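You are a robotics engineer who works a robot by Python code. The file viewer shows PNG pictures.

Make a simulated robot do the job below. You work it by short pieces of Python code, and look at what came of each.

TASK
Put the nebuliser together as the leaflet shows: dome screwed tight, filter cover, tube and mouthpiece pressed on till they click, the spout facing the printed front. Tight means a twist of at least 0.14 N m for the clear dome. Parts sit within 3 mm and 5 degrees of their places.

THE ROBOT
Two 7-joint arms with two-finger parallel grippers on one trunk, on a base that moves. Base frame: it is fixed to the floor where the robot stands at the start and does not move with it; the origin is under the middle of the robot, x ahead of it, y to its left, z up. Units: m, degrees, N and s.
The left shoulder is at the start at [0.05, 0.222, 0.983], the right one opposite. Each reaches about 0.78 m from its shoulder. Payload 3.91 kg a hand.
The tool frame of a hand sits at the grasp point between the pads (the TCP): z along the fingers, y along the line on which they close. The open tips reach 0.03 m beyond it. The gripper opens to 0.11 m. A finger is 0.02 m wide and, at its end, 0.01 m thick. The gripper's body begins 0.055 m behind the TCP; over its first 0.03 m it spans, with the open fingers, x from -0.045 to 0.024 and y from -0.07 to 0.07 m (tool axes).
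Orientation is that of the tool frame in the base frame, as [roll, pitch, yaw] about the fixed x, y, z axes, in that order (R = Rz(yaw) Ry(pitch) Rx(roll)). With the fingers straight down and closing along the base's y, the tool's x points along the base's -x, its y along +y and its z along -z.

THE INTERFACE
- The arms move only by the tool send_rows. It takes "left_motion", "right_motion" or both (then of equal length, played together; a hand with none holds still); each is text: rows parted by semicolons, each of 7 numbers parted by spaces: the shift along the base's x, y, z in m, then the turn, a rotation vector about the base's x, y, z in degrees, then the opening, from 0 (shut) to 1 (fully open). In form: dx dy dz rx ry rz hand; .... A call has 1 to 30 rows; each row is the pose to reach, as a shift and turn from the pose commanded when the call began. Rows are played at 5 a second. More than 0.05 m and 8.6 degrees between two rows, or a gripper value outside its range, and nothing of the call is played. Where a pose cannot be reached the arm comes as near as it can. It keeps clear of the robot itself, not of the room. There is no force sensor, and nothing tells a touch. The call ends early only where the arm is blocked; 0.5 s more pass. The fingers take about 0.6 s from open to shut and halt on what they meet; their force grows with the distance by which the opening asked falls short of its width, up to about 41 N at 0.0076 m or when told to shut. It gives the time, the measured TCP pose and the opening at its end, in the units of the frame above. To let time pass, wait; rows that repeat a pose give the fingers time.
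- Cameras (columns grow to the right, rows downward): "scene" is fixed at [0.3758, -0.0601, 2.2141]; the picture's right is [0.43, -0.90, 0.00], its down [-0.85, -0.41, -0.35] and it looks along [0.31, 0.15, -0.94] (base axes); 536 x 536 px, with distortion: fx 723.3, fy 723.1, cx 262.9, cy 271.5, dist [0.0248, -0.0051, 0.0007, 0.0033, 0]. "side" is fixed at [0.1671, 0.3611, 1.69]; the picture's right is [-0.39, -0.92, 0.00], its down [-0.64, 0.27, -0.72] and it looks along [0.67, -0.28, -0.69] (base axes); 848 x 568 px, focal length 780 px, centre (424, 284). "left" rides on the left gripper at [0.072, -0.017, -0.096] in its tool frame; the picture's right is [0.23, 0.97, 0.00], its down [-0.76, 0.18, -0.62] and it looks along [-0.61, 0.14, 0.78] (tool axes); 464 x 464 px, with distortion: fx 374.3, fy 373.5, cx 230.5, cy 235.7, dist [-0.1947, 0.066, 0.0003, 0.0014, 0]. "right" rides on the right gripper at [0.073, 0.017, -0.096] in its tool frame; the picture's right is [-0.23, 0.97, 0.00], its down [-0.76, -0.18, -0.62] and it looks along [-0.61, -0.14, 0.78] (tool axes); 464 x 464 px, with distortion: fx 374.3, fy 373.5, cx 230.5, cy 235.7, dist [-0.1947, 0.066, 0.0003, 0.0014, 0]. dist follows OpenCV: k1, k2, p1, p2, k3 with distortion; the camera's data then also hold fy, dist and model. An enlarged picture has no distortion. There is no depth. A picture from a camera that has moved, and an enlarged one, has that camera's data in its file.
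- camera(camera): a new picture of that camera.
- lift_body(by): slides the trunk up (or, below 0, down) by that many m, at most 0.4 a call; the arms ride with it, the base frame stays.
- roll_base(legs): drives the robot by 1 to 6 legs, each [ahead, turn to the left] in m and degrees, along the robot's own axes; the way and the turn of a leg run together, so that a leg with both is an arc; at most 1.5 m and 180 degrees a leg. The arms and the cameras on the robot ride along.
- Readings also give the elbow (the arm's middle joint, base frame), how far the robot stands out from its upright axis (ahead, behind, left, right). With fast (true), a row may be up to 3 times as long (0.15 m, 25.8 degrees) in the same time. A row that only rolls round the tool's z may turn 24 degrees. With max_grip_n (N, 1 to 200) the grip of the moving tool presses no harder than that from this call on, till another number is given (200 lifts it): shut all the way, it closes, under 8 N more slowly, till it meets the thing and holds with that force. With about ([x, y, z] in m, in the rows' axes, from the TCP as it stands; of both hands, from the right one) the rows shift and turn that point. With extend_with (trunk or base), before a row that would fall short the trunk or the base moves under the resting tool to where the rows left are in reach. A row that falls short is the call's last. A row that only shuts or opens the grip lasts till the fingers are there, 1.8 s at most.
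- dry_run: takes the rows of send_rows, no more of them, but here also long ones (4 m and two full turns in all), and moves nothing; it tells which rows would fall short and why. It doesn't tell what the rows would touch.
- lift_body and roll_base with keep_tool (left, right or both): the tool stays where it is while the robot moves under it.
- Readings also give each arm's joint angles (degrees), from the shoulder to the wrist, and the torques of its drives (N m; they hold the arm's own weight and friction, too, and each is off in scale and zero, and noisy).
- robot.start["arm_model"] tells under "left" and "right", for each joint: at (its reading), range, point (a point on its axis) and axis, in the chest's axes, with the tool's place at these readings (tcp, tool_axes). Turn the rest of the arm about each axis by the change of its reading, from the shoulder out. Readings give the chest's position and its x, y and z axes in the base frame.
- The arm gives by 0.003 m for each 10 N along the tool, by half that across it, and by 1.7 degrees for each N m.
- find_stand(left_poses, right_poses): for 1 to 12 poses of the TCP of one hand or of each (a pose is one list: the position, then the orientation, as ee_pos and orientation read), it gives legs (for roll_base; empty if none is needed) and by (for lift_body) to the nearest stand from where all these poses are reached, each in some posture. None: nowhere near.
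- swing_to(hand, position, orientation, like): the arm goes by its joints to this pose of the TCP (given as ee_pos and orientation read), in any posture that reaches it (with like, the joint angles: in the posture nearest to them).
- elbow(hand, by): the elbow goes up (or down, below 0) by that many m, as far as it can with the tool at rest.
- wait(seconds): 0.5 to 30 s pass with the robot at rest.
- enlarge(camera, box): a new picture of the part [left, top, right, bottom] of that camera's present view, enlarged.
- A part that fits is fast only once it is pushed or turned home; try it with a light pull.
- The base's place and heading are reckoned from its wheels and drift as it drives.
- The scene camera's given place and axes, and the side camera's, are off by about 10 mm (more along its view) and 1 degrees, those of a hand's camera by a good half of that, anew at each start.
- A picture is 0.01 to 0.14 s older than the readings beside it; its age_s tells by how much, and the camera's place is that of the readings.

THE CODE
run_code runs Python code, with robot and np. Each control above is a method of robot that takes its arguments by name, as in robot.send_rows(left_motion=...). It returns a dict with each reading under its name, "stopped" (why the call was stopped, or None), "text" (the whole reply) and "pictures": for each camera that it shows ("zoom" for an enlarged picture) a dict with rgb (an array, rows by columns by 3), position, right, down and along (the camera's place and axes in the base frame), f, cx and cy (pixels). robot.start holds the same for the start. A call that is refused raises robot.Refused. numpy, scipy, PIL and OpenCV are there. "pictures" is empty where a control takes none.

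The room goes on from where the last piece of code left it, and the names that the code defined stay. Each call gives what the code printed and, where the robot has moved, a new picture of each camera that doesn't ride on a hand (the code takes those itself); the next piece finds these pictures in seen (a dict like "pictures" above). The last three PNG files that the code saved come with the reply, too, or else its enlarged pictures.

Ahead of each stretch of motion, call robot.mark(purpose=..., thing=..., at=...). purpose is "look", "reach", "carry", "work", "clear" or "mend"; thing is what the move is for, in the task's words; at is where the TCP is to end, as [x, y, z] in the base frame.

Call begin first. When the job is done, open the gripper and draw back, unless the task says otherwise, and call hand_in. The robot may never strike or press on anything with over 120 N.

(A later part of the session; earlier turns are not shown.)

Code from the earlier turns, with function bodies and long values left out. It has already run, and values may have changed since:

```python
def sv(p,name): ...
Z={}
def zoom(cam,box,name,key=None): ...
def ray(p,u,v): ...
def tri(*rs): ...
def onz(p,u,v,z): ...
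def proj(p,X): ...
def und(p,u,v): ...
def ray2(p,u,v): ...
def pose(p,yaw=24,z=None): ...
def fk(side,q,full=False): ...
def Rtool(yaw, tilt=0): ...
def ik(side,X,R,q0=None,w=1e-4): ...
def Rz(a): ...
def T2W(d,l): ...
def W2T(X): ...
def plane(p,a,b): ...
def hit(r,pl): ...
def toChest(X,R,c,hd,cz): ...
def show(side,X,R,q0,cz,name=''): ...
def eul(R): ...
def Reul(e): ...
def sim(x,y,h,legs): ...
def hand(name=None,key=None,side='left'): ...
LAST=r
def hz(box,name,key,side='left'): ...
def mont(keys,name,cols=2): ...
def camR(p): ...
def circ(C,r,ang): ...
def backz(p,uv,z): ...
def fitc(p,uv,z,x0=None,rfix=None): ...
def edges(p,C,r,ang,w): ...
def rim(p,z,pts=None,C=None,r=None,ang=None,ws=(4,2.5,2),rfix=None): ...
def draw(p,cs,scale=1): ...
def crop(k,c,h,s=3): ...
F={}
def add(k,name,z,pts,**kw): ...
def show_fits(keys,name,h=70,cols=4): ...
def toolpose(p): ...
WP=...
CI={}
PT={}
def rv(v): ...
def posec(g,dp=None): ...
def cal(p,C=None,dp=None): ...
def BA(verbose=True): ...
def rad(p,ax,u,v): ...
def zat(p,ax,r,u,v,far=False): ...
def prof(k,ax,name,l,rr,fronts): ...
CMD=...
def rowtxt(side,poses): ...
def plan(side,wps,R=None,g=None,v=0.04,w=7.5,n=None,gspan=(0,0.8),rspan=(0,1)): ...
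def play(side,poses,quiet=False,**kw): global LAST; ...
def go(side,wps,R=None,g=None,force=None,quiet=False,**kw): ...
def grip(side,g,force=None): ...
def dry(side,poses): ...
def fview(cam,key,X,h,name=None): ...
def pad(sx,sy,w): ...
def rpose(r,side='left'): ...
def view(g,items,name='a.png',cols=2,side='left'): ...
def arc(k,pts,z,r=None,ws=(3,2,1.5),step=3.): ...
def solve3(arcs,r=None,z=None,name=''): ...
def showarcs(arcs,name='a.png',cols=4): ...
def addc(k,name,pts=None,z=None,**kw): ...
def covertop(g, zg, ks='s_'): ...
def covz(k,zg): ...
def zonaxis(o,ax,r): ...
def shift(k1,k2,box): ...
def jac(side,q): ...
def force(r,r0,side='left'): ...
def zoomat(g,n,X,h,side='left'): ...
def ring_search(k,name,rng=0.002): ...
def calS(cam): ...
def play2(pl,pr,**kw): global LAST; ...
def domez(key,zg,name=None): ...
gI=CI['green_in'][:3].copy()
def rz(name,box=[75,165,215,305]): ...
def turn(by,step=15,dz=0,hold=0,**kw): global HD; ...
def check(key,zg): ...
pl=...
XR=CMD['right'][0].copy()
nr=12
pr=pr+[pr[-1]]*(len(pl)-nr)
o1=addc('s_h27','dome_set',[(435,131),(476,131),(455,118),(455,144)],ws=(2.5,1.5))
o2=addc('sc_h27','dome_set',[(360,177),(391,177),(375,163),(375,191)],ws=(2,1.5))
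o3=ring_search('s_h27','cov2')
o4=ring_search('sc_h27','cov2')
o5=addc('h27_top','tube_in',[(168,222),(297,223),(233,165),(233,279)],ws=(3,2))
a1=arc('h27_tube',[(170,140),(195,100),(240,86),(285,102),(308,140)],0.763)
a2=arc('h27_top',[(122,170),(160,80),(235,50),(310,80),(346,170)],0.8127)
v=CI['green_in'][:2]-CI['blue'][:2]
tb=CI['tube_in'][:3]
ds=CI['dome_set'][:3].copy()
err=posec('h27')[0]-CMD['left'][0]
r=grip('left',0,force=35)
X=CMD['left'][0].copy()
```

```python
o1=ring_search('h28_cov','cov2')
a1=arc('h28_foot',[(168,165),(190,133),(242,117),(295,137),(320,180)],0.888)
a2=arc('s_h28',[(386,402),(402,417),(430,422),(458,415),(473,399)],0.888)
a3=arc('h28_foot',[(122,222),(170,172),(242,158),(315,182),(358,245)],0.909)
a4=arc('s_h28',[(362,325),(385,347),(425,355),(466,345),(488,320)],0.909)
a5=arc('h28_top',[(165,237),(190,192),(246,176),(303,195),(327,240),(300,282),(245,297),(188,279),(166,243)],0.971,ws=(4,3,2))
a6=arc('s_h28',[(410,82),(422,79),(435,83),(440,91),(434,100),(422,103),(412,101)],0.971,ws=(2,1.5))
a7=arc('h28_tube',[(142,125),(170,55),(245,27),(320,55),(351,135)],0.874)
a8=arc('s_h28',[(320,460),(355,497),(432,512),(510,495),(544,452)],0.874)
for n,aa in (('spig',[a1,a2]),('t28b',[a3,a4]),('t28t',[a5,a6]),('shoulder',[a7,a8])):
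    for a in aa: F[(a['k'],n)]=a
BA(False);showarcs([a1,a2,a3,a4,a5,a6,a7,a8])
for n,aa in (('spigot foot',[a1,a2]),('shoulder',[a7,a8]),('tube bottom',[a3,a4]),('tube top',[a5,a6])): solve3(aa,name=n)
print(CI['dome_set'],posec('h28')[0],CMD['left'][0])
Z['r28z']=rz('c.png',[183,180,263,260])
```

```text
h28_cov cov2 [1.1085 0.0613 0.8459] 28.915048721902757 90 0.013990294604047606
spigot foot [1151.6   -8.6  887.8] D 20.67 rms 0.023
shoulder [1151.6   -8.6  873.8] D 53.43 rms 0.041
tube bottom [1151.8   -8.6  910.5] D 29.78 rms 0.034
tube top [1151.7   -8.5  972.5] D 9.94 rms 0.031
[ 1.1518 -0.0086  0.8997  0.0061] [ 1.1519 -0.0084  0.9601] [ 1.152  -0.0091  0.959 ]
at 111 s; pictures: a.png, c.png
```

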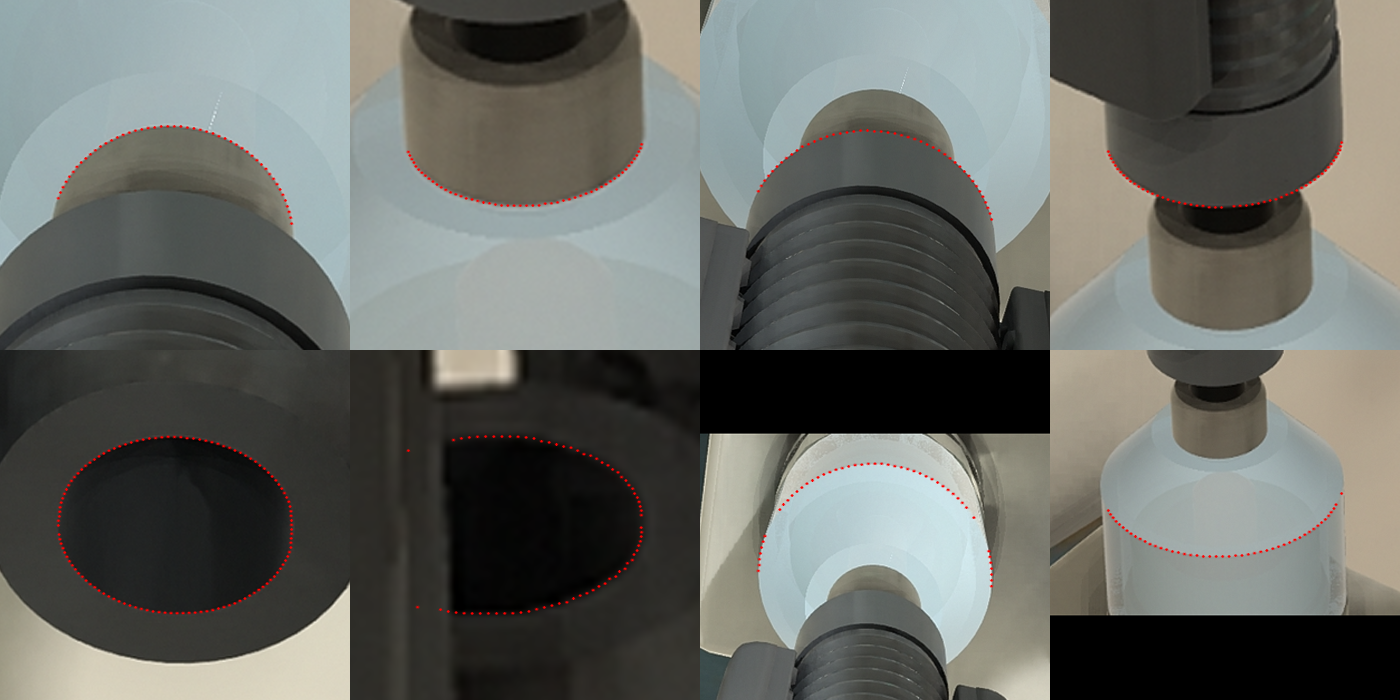

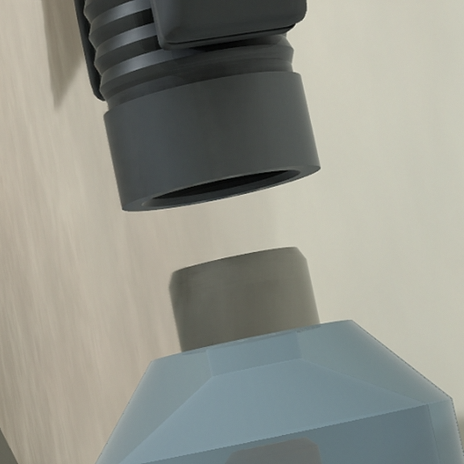

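```python
X28=CMD['left'][0].copy();R28=LAST;R=CMD['left'][1]
robot.mark(purpose='work',thing='tube',at=[ds[0],ds[1],0.937])
ps=[(X28+[-0.0001,0,-z/1e3],R,0.0) for z in (2,6,10.5,14.5,18,21.5,25,28,31,32.5,32.5)]
r=play('left',ps);print('F',force(r,R28))
fview('side','s_h29',ds+[0,0,0.0],0.065,'b.png');Z['r29z']=rz('c.png',[183,165,263,245])
```

```text
t 113.3 stop None {"left joints allow a turn about the tool's z of": [200.0, -140.0]} pos [ 1.1522 -0.0091  0.937 ] meas-cmd [ 0.3  0.  10.5] [ 0.02 -0.22 -0.1 ] w 0.0271
   q [82.9, 35.9, -80.2, 90.1, 84.3, -95.4, 28.8] tq [3.25, -1.34, 0.55, -0.47, -0.05, 0.9, -0.21] elbow [0.8665, -0.0476, 1.0989] chest [1.0278, -0.5086, 1.1285]
F [  3.4  -4.5 -17.7]
at 113 s; pictures: scene, side, b.png, c.png
```

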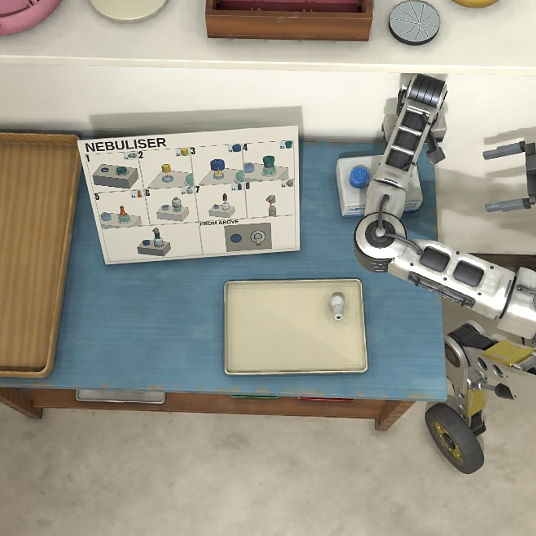

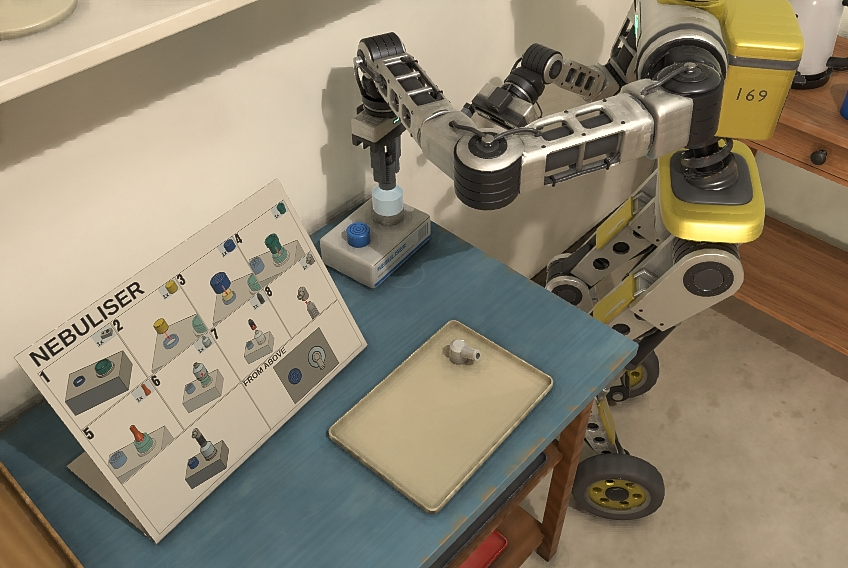

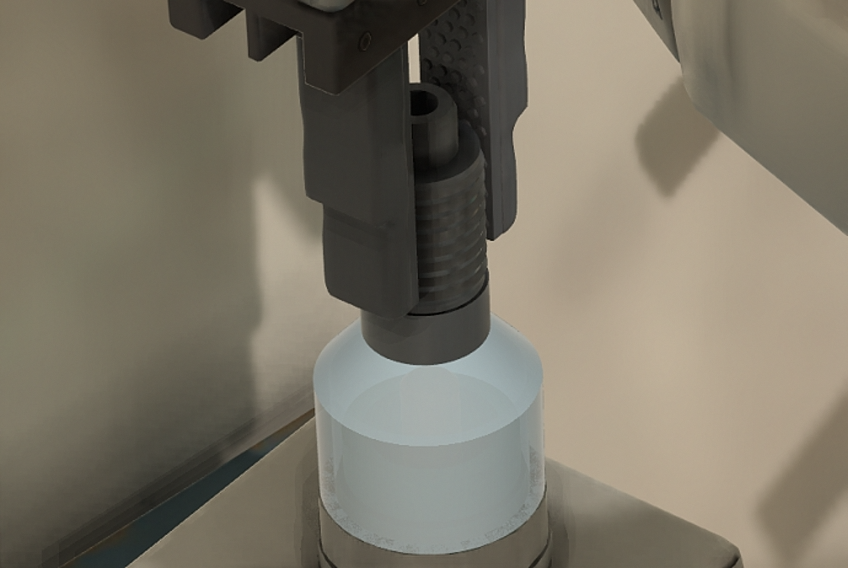

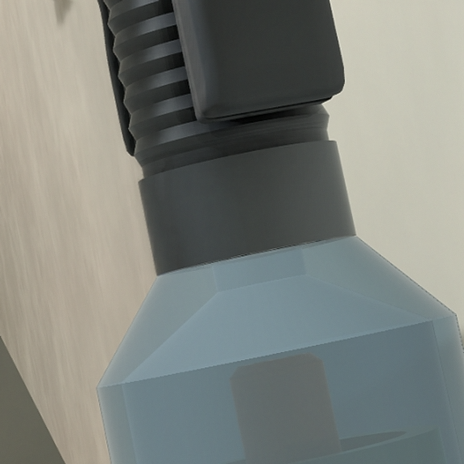

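```python
ps=plan('left',[X28+[-0.0001,0,-0.0197]],n=4);r=play('left',ps+[ps[-1]]);print('F',force(r,R28))
fview('side','s_h30',ds+[0,0,0.0],0.065,'b.png');Z['r30z']=rz('c.png',[183,165,263,245])
print('tube',shift('s_h29','s_h30',(400,290,500,375)),'dome',shift('s_h29','s_h30',(330,400,540,550)))
```

```text
t 114.4 stop None {"left joints allow a turn about the tool's z of": [200.0, -140.0]} pos [ 1.1523 -0.009   0.937 ] meas-cmd [ 0.4  0.1 -2.3] [-0.03 -0.14 -0.1 ] w 0.0271
   q [83.0, 36.1, -80.1, 90.6, 84.3, -95.7, 29.1] tq [15.02, -1.18, 5.31, 1.48, 0.31, -0.16, -0.07] elbow [0.8673, -0.0477, 1.1006] chest [1.0289, -0.5062, 1.1276]
F [-2.  -1.3  3.8]
tube (-0.18, -0.18, 0.997) dome (-0.01, -0.13, 0.992)
at 114 s; pictures: scene, side, b.png, c.png
```

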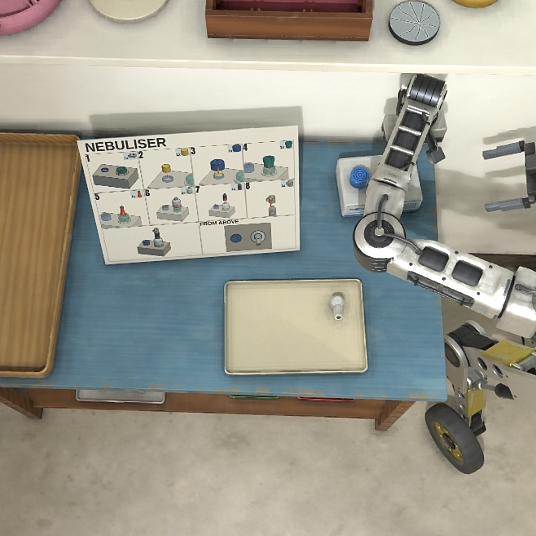

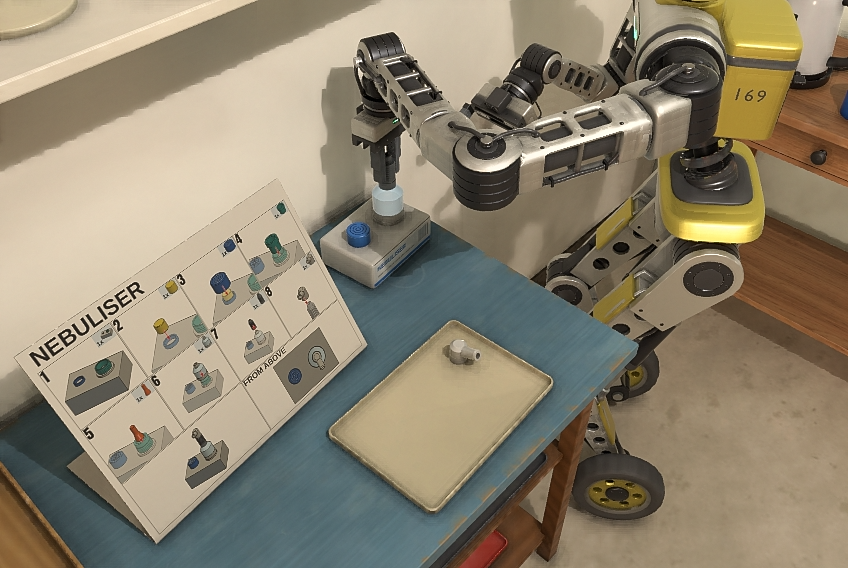

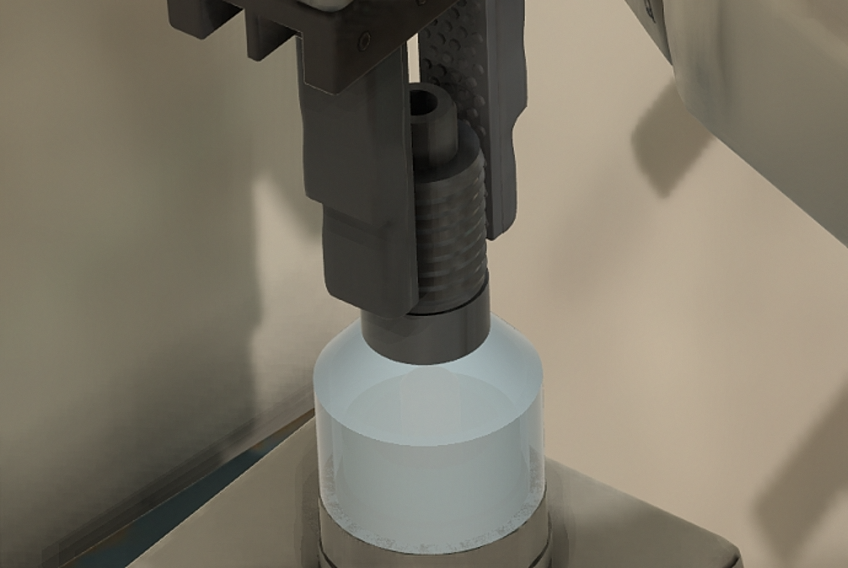

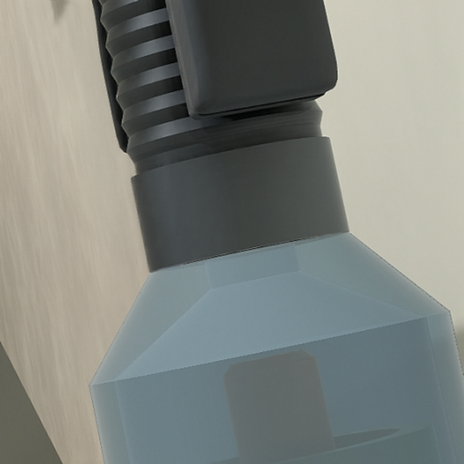

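```python
X=X28+[-0.0001,0,-0.0222];R=CMD['left'][1]
robot.mark(purpose='clear',thing='tube',at=(X+[0,0,0.055]).tolist())
play('left',[(X,R,0.0),(X,R,0.044/0.11)],quiet=True,max_grip_n=200)
m=PT['mouth'].copy()
robot.mark(purpose='reach',thing='mouthpiece',at=[m[0],m[1],0.799])
go('left',[X+[0,0,0.03],X+[-0.012,0,0.053],[1.08,-0.009,0.985],[0.93,-0.01,0.915],[0.862,-0.011,0.872],[m[0],m[1]-0.0005,0.845]],Rtool(27.2),0.048/0.11,rspan=(0.15,0.9))
view('h31',{'mouth':(m+[-0.014,-0.007,-0.008],0.036)},'a.png',2)
fview('side','s_h31',ds+[0,0,0.02],0.065,'b.png');fview('scene','sc_h31',gI+[-0.015,0.015,0.04],0.11,'c.png');
```

```text
t 115.2 stop None {"left joints allow a turn about the tool's z of": [200.0, -140.0]} pos [ 1.1531 -0.01    0.9372] meas-cmd [ 1.2 -0.9  0.4] [-0.03 -0.14 -0.1 ] w 0.0441
t 118.5 stop None {"left joints allow a turn about the tool's z of": [160.0, -170.0]} pos [ 0.8502 -0.0109  0.845 ] meas-cmd [ 0.4  0.1 -0. ] [-0.09 -0.05  0.4 ] w 0.0479
   q [65.4, 90.3, -83.8, 115.3, 82.1, -73.3, -3.9] tq [4.37, 3.01, 3.98, 0.52, -0.1, -0.19, -0.06] elbow [0.6236, -0.1704, 1.1166] chest [1.028, -0.5064, 1.1264]
cam-derived tool - cmd [-2.   0.6  0.1] [-0.  -0.   0.2]
at 118 s; pictures: scene, side, a.png, b.png, c.png
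```

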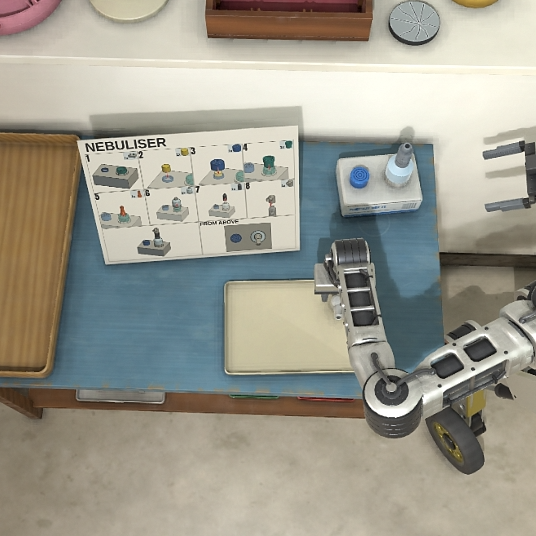

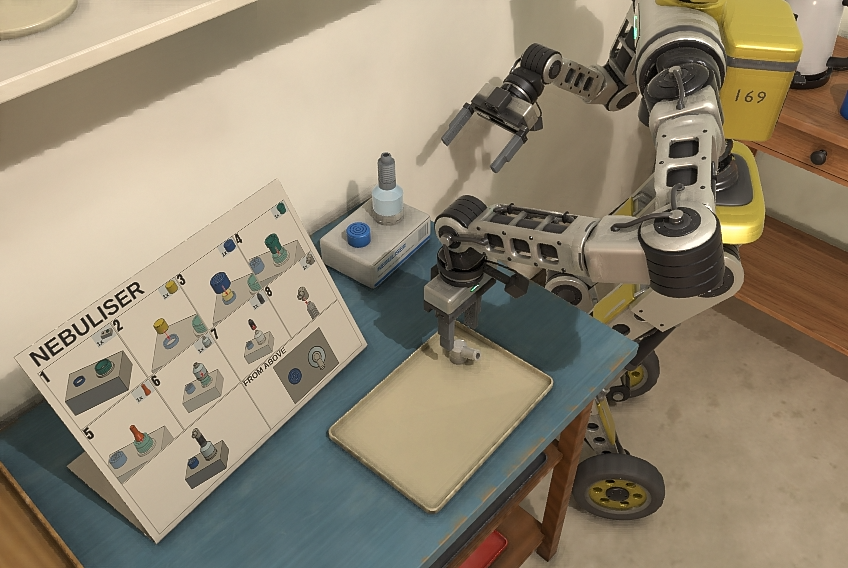

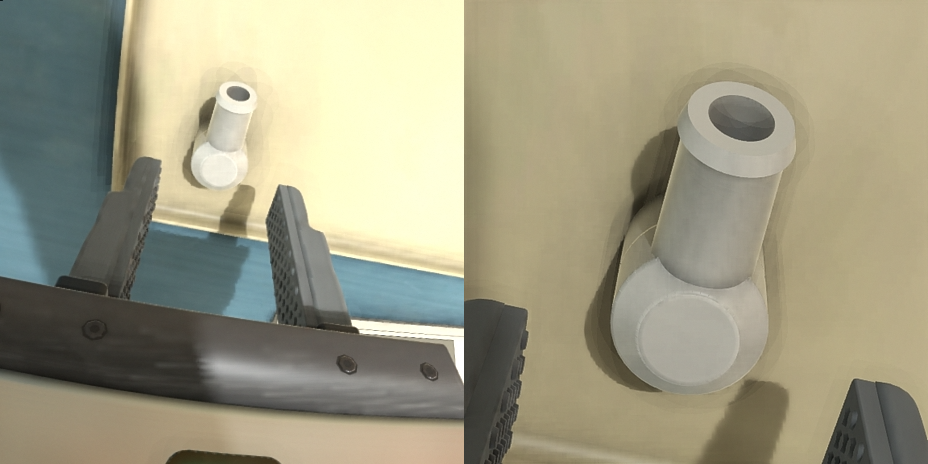

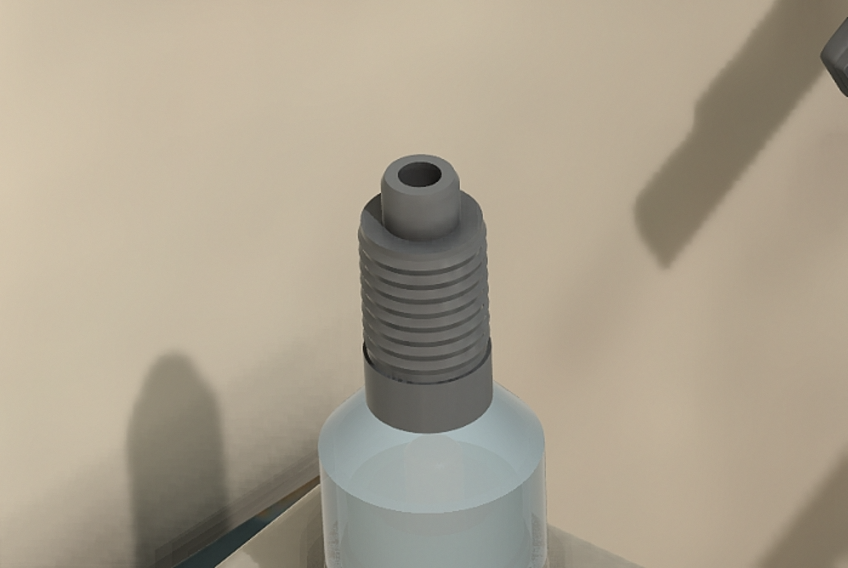

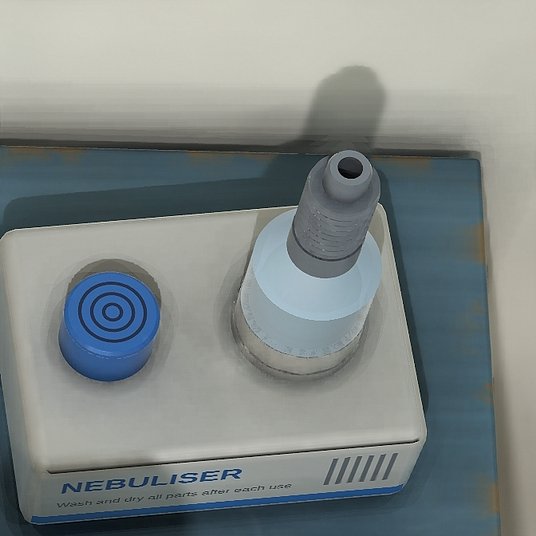

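```python
CI['tube_set']=np.r_[ds[:2],0.9498,0.00495]
o1=addc('s_h31','tube_set',[(398,174),(441,174),(419,161),(419,187)],ws=(2.5,1.5))
o2=addc('sc_h31','tube_set',[(337,168),(363,168),(350,156),(350,180)],ws=(2,1.5))
o3=ring_search('sc_h31','cov2')
WP['mouth']=WP['mouth'][:2]+[('h31_mouth',224,339)];WP['spout']=WP['spout'][:2]+[('h31_mouth',277.5,118)]
BA(False);print(CI['tube_set'],PT['mouth'],PT['spout'],posec('h31')[0]-CMD['left'][0])
v=PT['spout']-PT['mouth'];print('spout heading',np.degrees(np.arctan2(v[1],v[0])))
c=cal('h31_mouth');A=onz(c,224,339,PT['mouth'][2]);B=onz(c,277.5,118,PT['spout'][2]);v=B-A;print('by hand cam',np.degrees(np.arctan2(v[1],v[0])),A)
c=cal('sc_h31');A=onz(c,49,472,0.817);B=onz(c,417,439,0.817);v=B-A;print('front edge',np.degrees(np.arctan2(v[1],v[0])))
a1=arc('h31_mouth',[(148,320),(165,368),(225,393),(285,372),(304,330)],0.79);a2=arc('h31_mouth',[(173,338),(190,304),(226,292),(262,308),(276,340),(258,375),(223,387),(187,371)],0.7964,ws=(2,1.5))
showarcs([o1,o2,a1,a2]);solve3([a2],z=PT['mouth'][2],name='top');print(a1['C'],a1['r'])
```

```text
s_h31 tube_set [ 1.1518 -0.0087  0.9498] 9.88 90 0.033
sc_h31 tube_set [ 1.1518 -0.0086  0.9498] 9.85 90 0.034
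sc_h31 cov2 [1.1084 0.0609 0.8459] 28.900750119099428 88 0.03714425135404529
[ 1.1518 -0.0087  0.9498  0.0049] [ 0.8496 -0.0106  0.7963] [ 0.8166 -0.0279  0.7965] [0.0004 0.0001 0.0001]
spout heading -152.31718829505184
by hand cam -152.28608293961622 [ 0.8495 -0.0107  0.7963]
front edge -57.79983801162363
top [849.8 -10.5 796.3] D 17.45 rms 0.04
[ 0.8503 -0.0098  0.79  ] 0.013660275632005097
at 118 s; pictures: a.png
```

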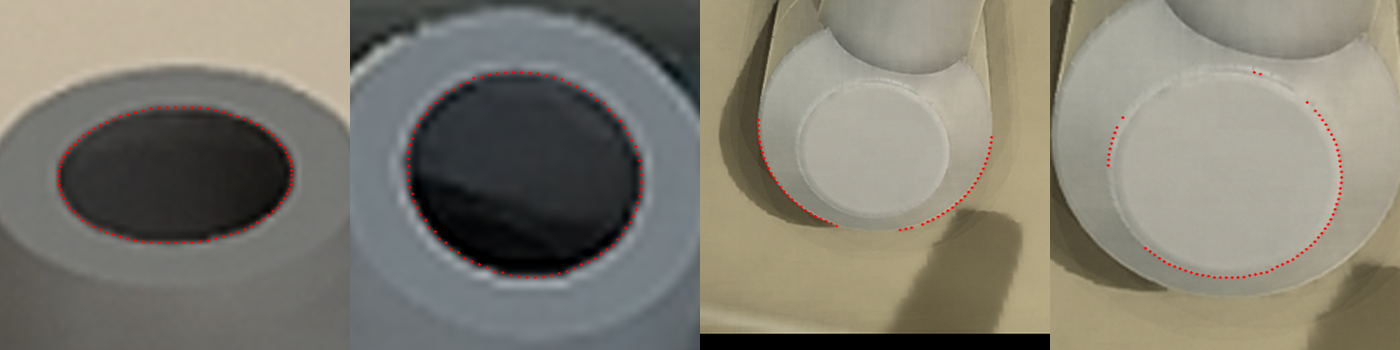

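```python
m=PT['mouth'].copy();ts=CI['tube_set'][:3].copy()
err=posec('h31')[0]-CMD['left'][0]
go('left',[np.array([m[0],m[1],0.799])-err],g=0.039/0.11,v=0.025,quiet=True)
r=grip('left',0,force=35)
assert 0.022<r['left_grip_width']<0.029
X=CMD['left'][0].copy()
robot.mark(purpose='carry',thing='mouthpiece',at=[ts[0],ts[1],0.974])
go('left',[X+[0.002,0,0.03],[0.90,-0.01,0.895],[1.02,-0.01,0.985],[1.122,-0.009,1.008],np.array([ts[0]+0.0001,ts[1]-0.0006,0.995])],Rtool(31.6))
view('h32',{'mouth':(ts+[-0.008,-0.005,0.018],0.042),'dome':(ds+[0,0,-0.02],0.036),'cov':(CI['cov2'][:3],0.024)},'a.png',2)
fview('side','s_h32',ts+[0,0,0.005],0.06,'b.png')
Z['r32z']=rz('c.png',[190,225,300,335])
```

```text
t 119.5 stop None {"left joints allow a turn about the tool's z of": [170.0, -170.0]} pos [ 0.8504 -0.0117  0.7982] meas-cmd [ 1.2 -0.9 -0.7] [-0.09 -0.05  0.4 ] w 0.0398
t 120.3 stop None {"left joints allow a turn about the tool's z of": [170.0, -170.0]} pos [ 0.8492 -0.0105  0.7992] meas-cmd [-0.   0.3  0.3] [-0.09 -0.05  0.4 ] w 0.0258
   q [60.5, 86.9, -87.0, 111.7, 78.2, -66.1, -3.0] tq [4.43, 3.8, 3.84, 0.33, -0.06, -0.16, -0.14] elbow [0.6353, -0.1607, 1.107] chest [1.0281, -0.5064, 1.1264]
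t 123.5 stop None {"left joints allow a turn about the tool's z of": [200.0, -140.0]} pos [ 1.153  -0.009   0.9949] meas-cmd [ 1.1  0.3 -0.1] [ 0.1  -0.17 -0.1 ] w 0.0258
   q [89.9, 35.0, -78.2, 89.2, 89.7, -101.7, 28.0] tq [13.4, -1.41, 4.37, -0.68, -0.03, -0.18, -0.14] elbow [0.8739, -0.0468, 1.1277] chest [1.0285, -0.5067, 1.1226]
cam-derived tool - cmd [ 1.3 -1.1  0.6] [ 0.14 -0.15 -0.21]
at 123 s; pictures: scene, side, a.png, b.png, c.png
```

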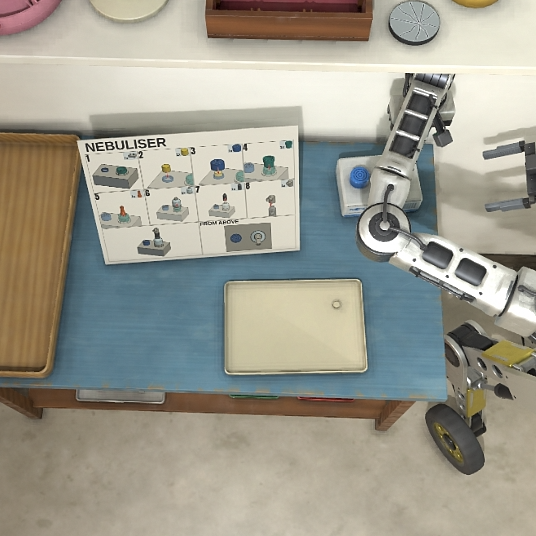

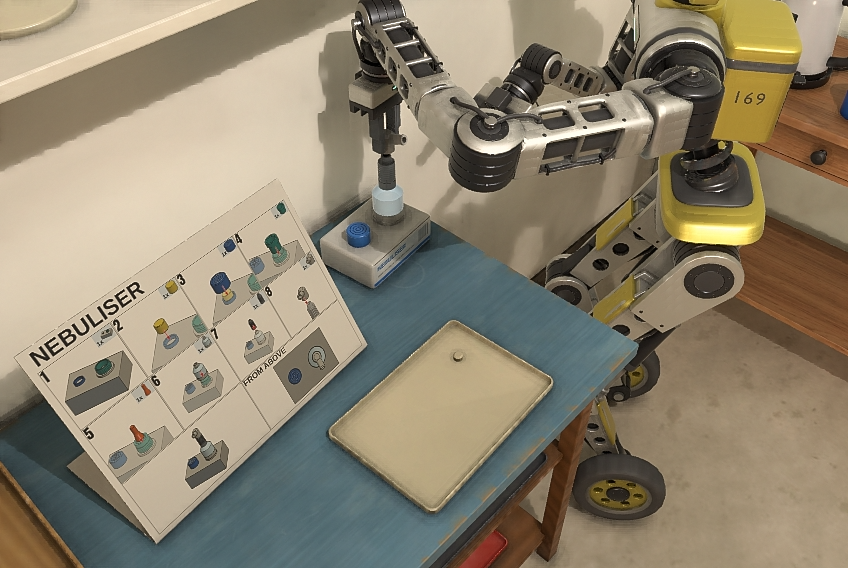

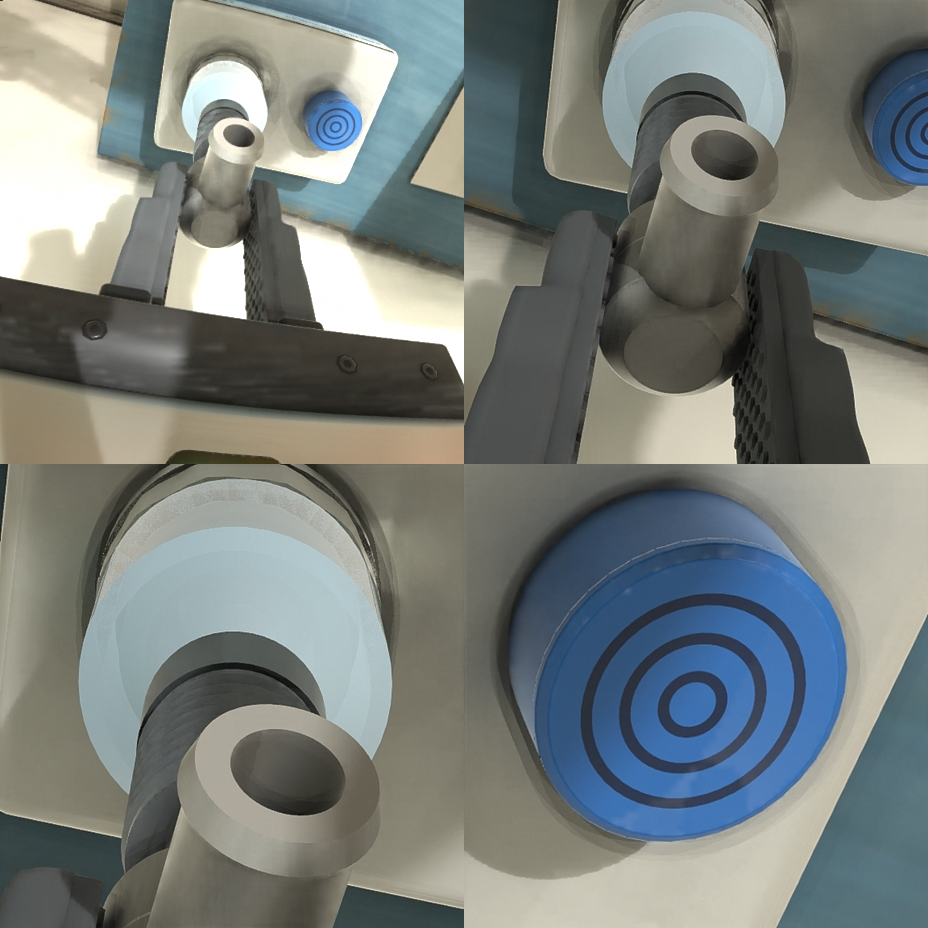

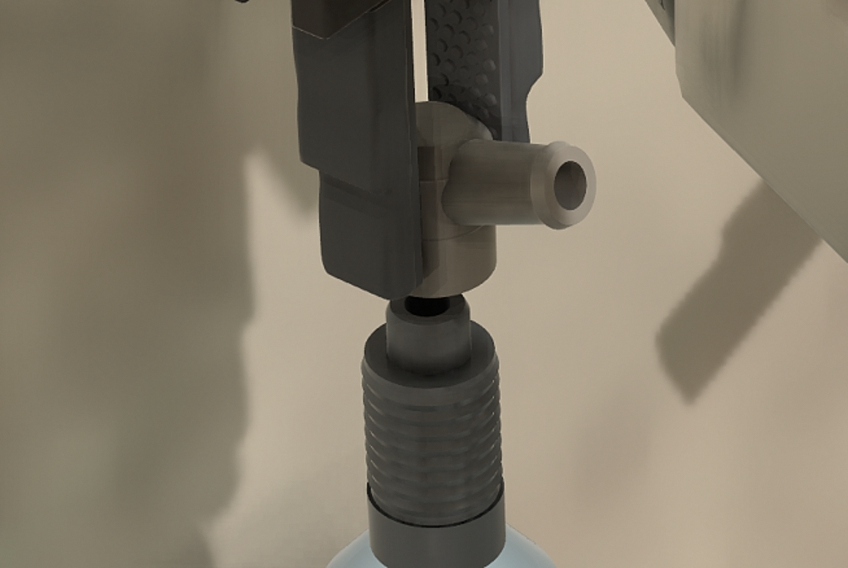

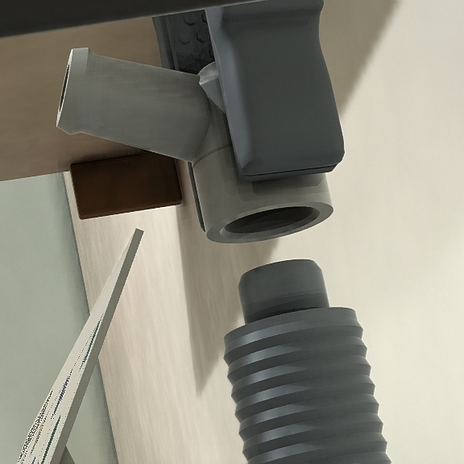

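```python
fview('side','s_peg',[0.85,-0.01,0.767],0.06,'b.png')
o1=ring_search('h32_cov','cov2')
a1=arc('h32_dome',[(80,210),(125,110),(235,62),(345,112),(391,215)],0.874);F[('h32_dome','shoulder')]=a1
a2=arc('h32_mouth',[(160,355),(176,326),(211,315),(245,329),(258,357),(242,384),(208,394),(173,381)],0.992,ws=(2.5,1.5))
a3=arc('s_h32',[(425,298),(450,297),(480,287),(495,270)],0.959)
a4=arc('s_h32',[(423,240),(450,239),(475,232),(490,221)],0.973,ws=(2,1.5))
a5=arc('s_h32',[(388,358),(402,371),(429,376),(456,370),(470,356)],0.938)
BA(False);showarcs([a1,a2,a3,a4,a5],cols=5)
print('tool',posec('h32')[0],'cmd',CMD['left'][0]);print('tube top',CI['tube_set'])
sp,e=tri(ray(cal('h32_mouth'),260,157),ray(cal('s_h32'),570,185));print('spout',sp,e)
mt=solve3([a2],z=sp[2]-0.0002,name='top')
mb=solve3([a3],r=0.01325,z=sp[2]-0.0333,name='bottom');print(a3['r'],'shoulder z',zonaxis(a5,ts,0.009))
v=sp-mt[:3];print('heading',np.degrees(np.arctan2(v[1],v[0])),np.hypot(*v[:2]))
# right camera: sideways offset of the mouthpiece's foot from the tube's axis
q=Z['r32z'];fl=lambda u,v:(464-u,464-v)
def lat(u,v):
    o,d=ray(q,*fl(u,v));n=np.array([-d[1],d[0]]);n/=np.linalg.norm(n);return (ts[:2]-o[:2])@n,n
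for nm,l_,r_ in (('foot',(205,235),(333,211)),('spigot',(240,290),(325,277)),('tube',(224,340),(362,325))):
    print(nm,(lat(*l_)[0]+lat(*r_)[0])/2*1e3,(lat(*l_)[0]-lat(*r_)[0])*1e3,lat(*l_)[1])
```

```text
h32_cov cov2 [1.108  0.062  0.8459] 28.860106447930235 90 0.014975501675732469
tool [ 1.1533 -0.01    0.995 ] cmd [ 1.1519 -0.0093  0.995 ]
tube top [ 1.1517 -0.0085  0.9498  0.0049]
spout [ 1.121  -0.0301  0.993 ] [np.float64(2.06084187687369e-05), np.float64(2.0608418768719052e-05)]
top [1152.6  -10.4  992.8] D 17.09 rms 0.039
bottom [1151.9  -10.4  959.7] D 26.5 rms 0.054
0.013647186624295296 shoulder z (np.float64(937.47), 0.249)
heading -147.90408935301465 0.03723387745785777
foot -0.09525599246774409 -27.70633409046742 [-0.9588 -0.2842]
spigot 0.15346022900995446 -18.179398633989987 [-0.9631 -0.2691]
tube 0.24964793327939774 -29.104257326472705 [-0.9585 -0.2852]
at 123 s; pictures: b.png, a.png
```

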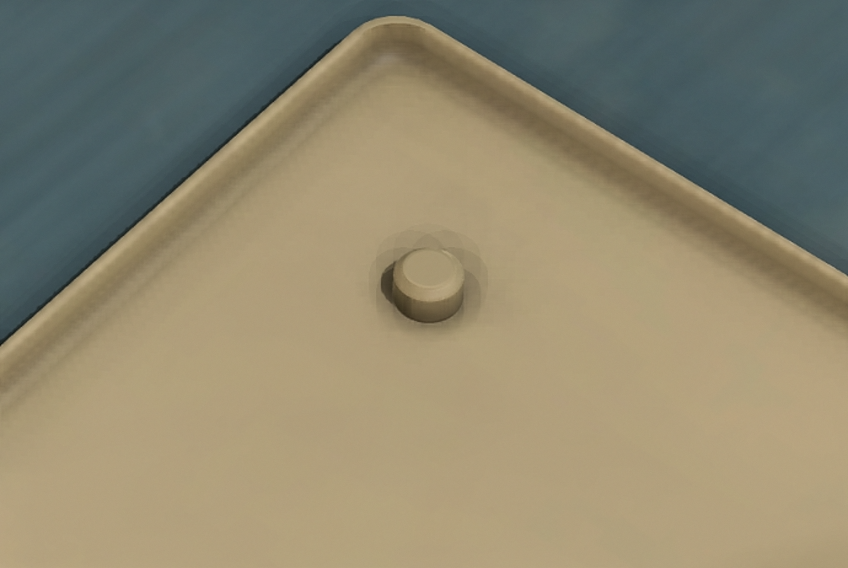

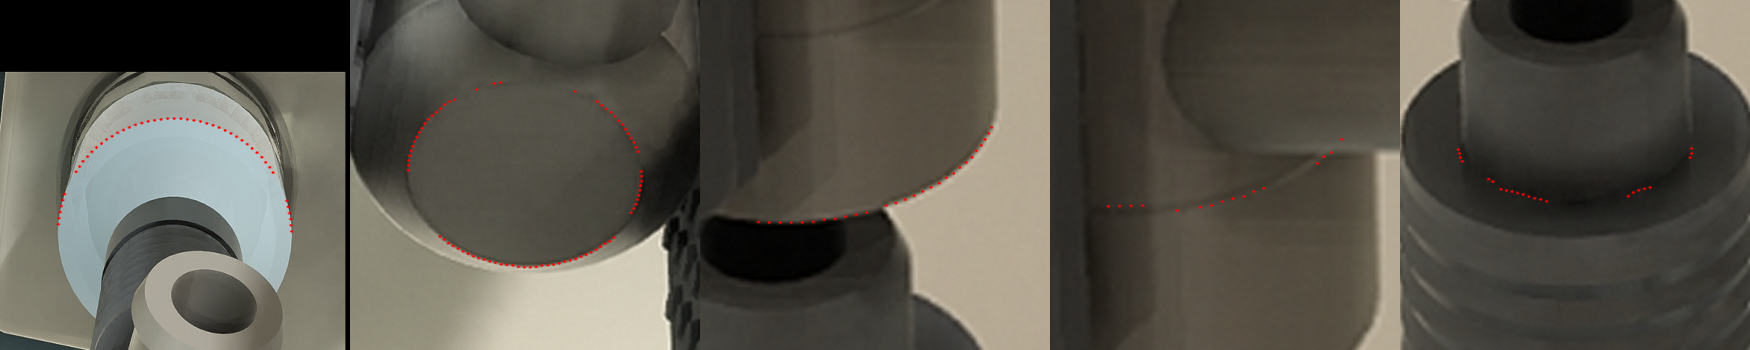

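```python
X32=CMD['left'][0].copy()+[-0.0003,0.0018,0];R32=LAST;R=CMD['left'][1]
robot.mark(purpose='work',thing='mouthpiece',at=[ts[0],ts[1],0.973])
ps=[(X32+[0,0,-z/1e3],R,0.0) for z in (1.5,4.5,8,12,16,20,24,27.5,30.5,32,32)]
r=play('left',ps);print('F',force(r,R32))
fview('side','s_h33',ts+[0,0,0.005],0.06,'b.png')
Z['r33z']=rz('c.png',[190,205,300,315])
```

```text
t 125.7 stop None {"left joints allow a turn about the tool's z of": [200.0, -140.0]} pos [ 1.1524 -0.0086  0.9733] meas-cmd [ 0.8 -1.1 10.3] [ 0.07 -0.31 -0.2 ] w 0.0258
   q [87.3, 35.5, -78.7, 89.4, 87.7, -99.4, 27.3] tq [5.16, -0.83, 0.64, -0.95, -0.33, 0.22, -0.07] elbow [0.8725, -0.0445, 1.1167] chest [1.0277, -0.5065, 1.1227]
F [  2.4  -0.9 -14.9]
at 126 s; pictures: scene, side, b.png, c.png
```

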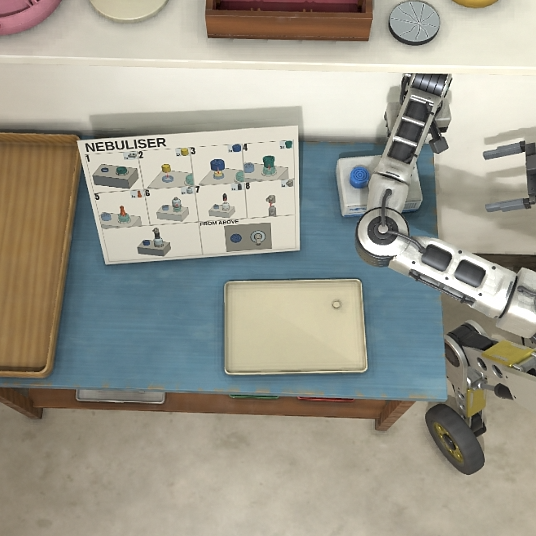

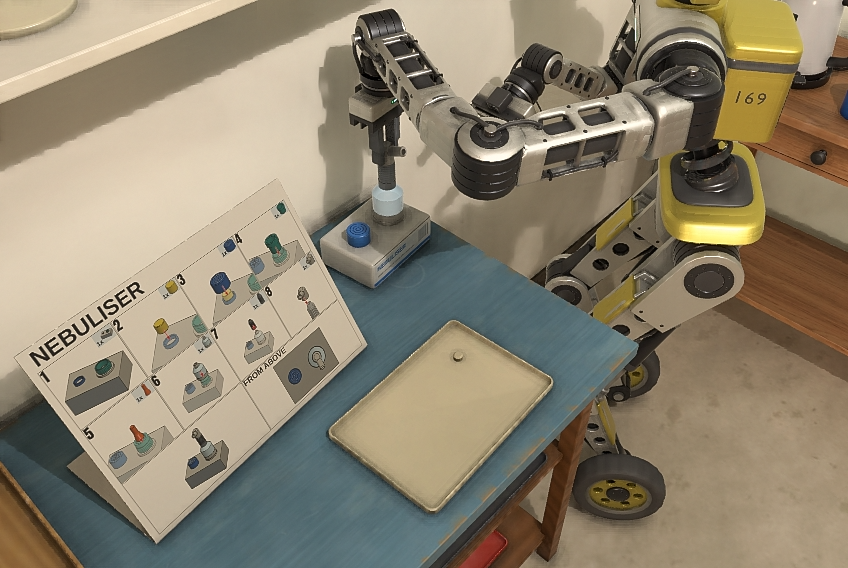

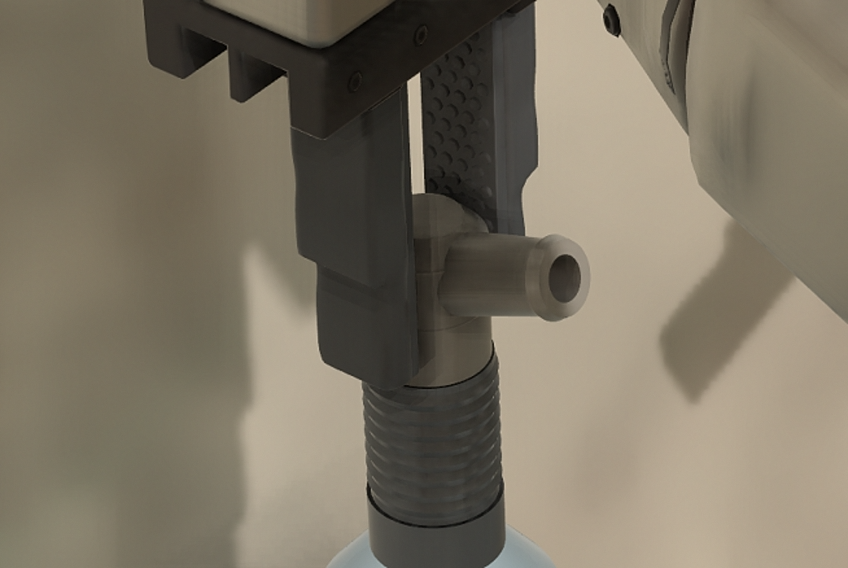

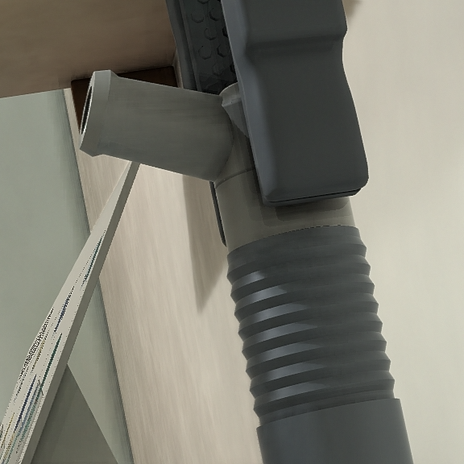

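```python
ps=plan('left',[X32+[0,0,-0.0188]],n=4);r=play('left',ps+[ps[-1]]);print('F',force(r,R32))
fview('side','s_h34',ts+[0,0,0.005],0.06,'b.png');Z['r34z']=rz('c.png',[190,205,300,315])
print('mouthpiece',shift('s_h33','s_h34',(480,225,600,330)),'tube',shift('s_h33','s_h34',(360,420,520,550)))
```

```text
t 126.8 stop None {"left joints allow a turn about the tool's z of": [200.0, -140.0]} pos [ 1.1518 -0.0085  0.974 ] meas-cmd [ 0.2 -1.  -2.2] [-0.17 -0.1  -0.2 ] w 0.0258
   q [87.4, 35.5, -78.6, 89.4, 88.0, -99.8, 27.3] tq [16.76, 0.62, 5.56, -1.11, -0.41, -0.77, -0.2] elbow [0.8725, -0.0445, 1.1167] chest [1.0278, -0.5067, 1.1213]
F [-0.2  3.9  6. ]
mouthpiece (-2.43, -1.0, 0.992) tube (-1.03, -0.13, 0.996)
at 127 s; pictures: scene, side, b.png, c.png
```

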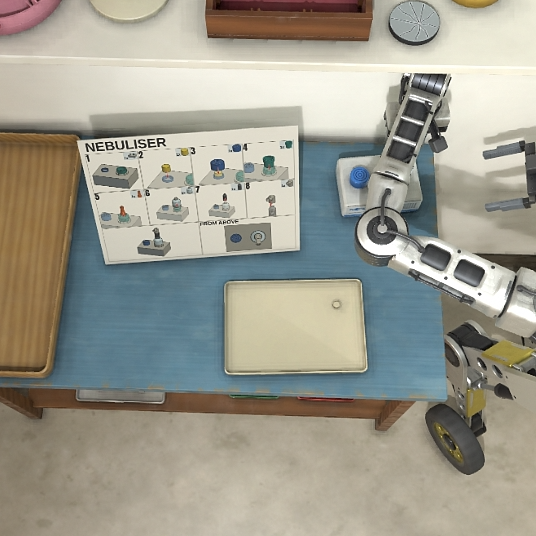

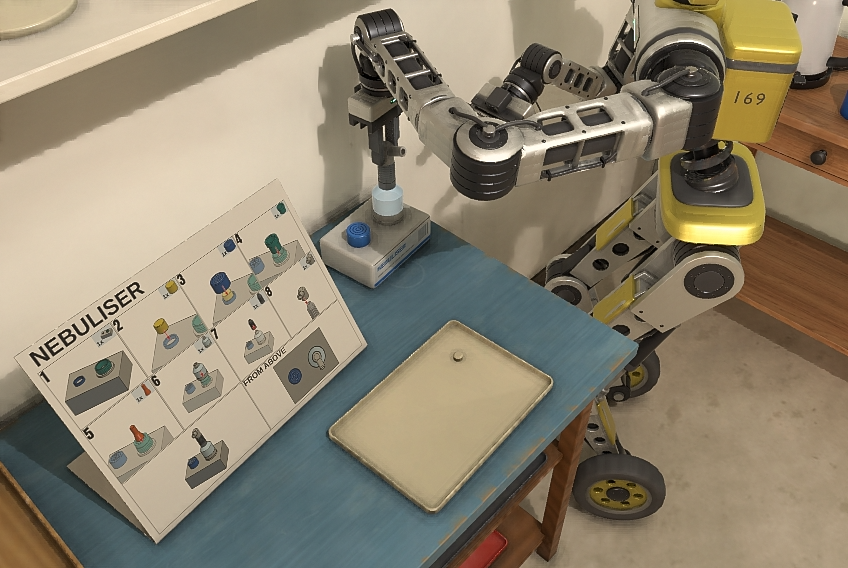

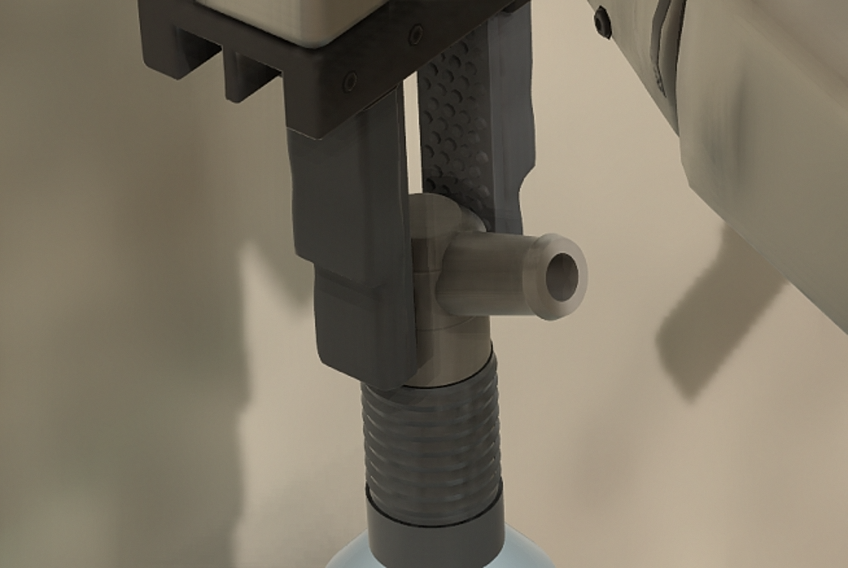

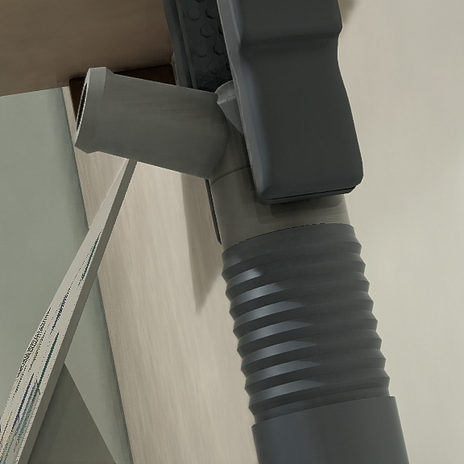

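```python
X=X32+[0,-0.0004,-0.0215];R=CMD['left'][1]
robot.mark(purpose='clear',thing='mouthpiece',at=[0.90,-0.06,1.0])
play('left',[(X,R,0.0),(X,R,0.048/0.11)],quiet=True,max_grip_n=200)
go('left',[X+[-0.001,0,0.03],X+[-0.02,-0.008,0.052],[1.05,-0.04,1.025],[0.90,-0.06,1.0]],g=1.0,gspan=(0.15,0.8))
fview('side','s_end',gI+[-0.015,0.015,0.045],0.115,'a.png');fview('scene','sc_end',gI+[-0.015,0.015,0.05],0.11,'b.png')
Z['rend']=rz('c.png',[90,40,370,320])
```

```text
t 127.5 stop None {"left joints allow a turn about the tool's z of": [200.0, -140.0]} pos [ 1.1506 -0.0077  0.974 ] meas-cmd [-1.   0.2  0.5] [-0.03 -0.14  0.2 ] w 0.048
t 130.0 stop None {"left joints allow a turn about the tool's z of": [180.0, -150.0]} pos [ 0.9007 -0.0611  0.9993] meas-cmd [ 0.7 -1.1 -0.7] [ 0.05 -0.09  0.1 ] w 0.1101
   q [86.9, 87.1, -72.2, 127.7, 99.0, -101.6, 15.5] tq [4.47, -1.22, 3.68, -1.42, -0.07, -0.31, -0.05] elbow [0.6339, -0.1579, 1.1307] chest [1.0292, -0.5062, 1.1239]
at 130 s; pictures: scene, side, a.png, b.png, c.png
```

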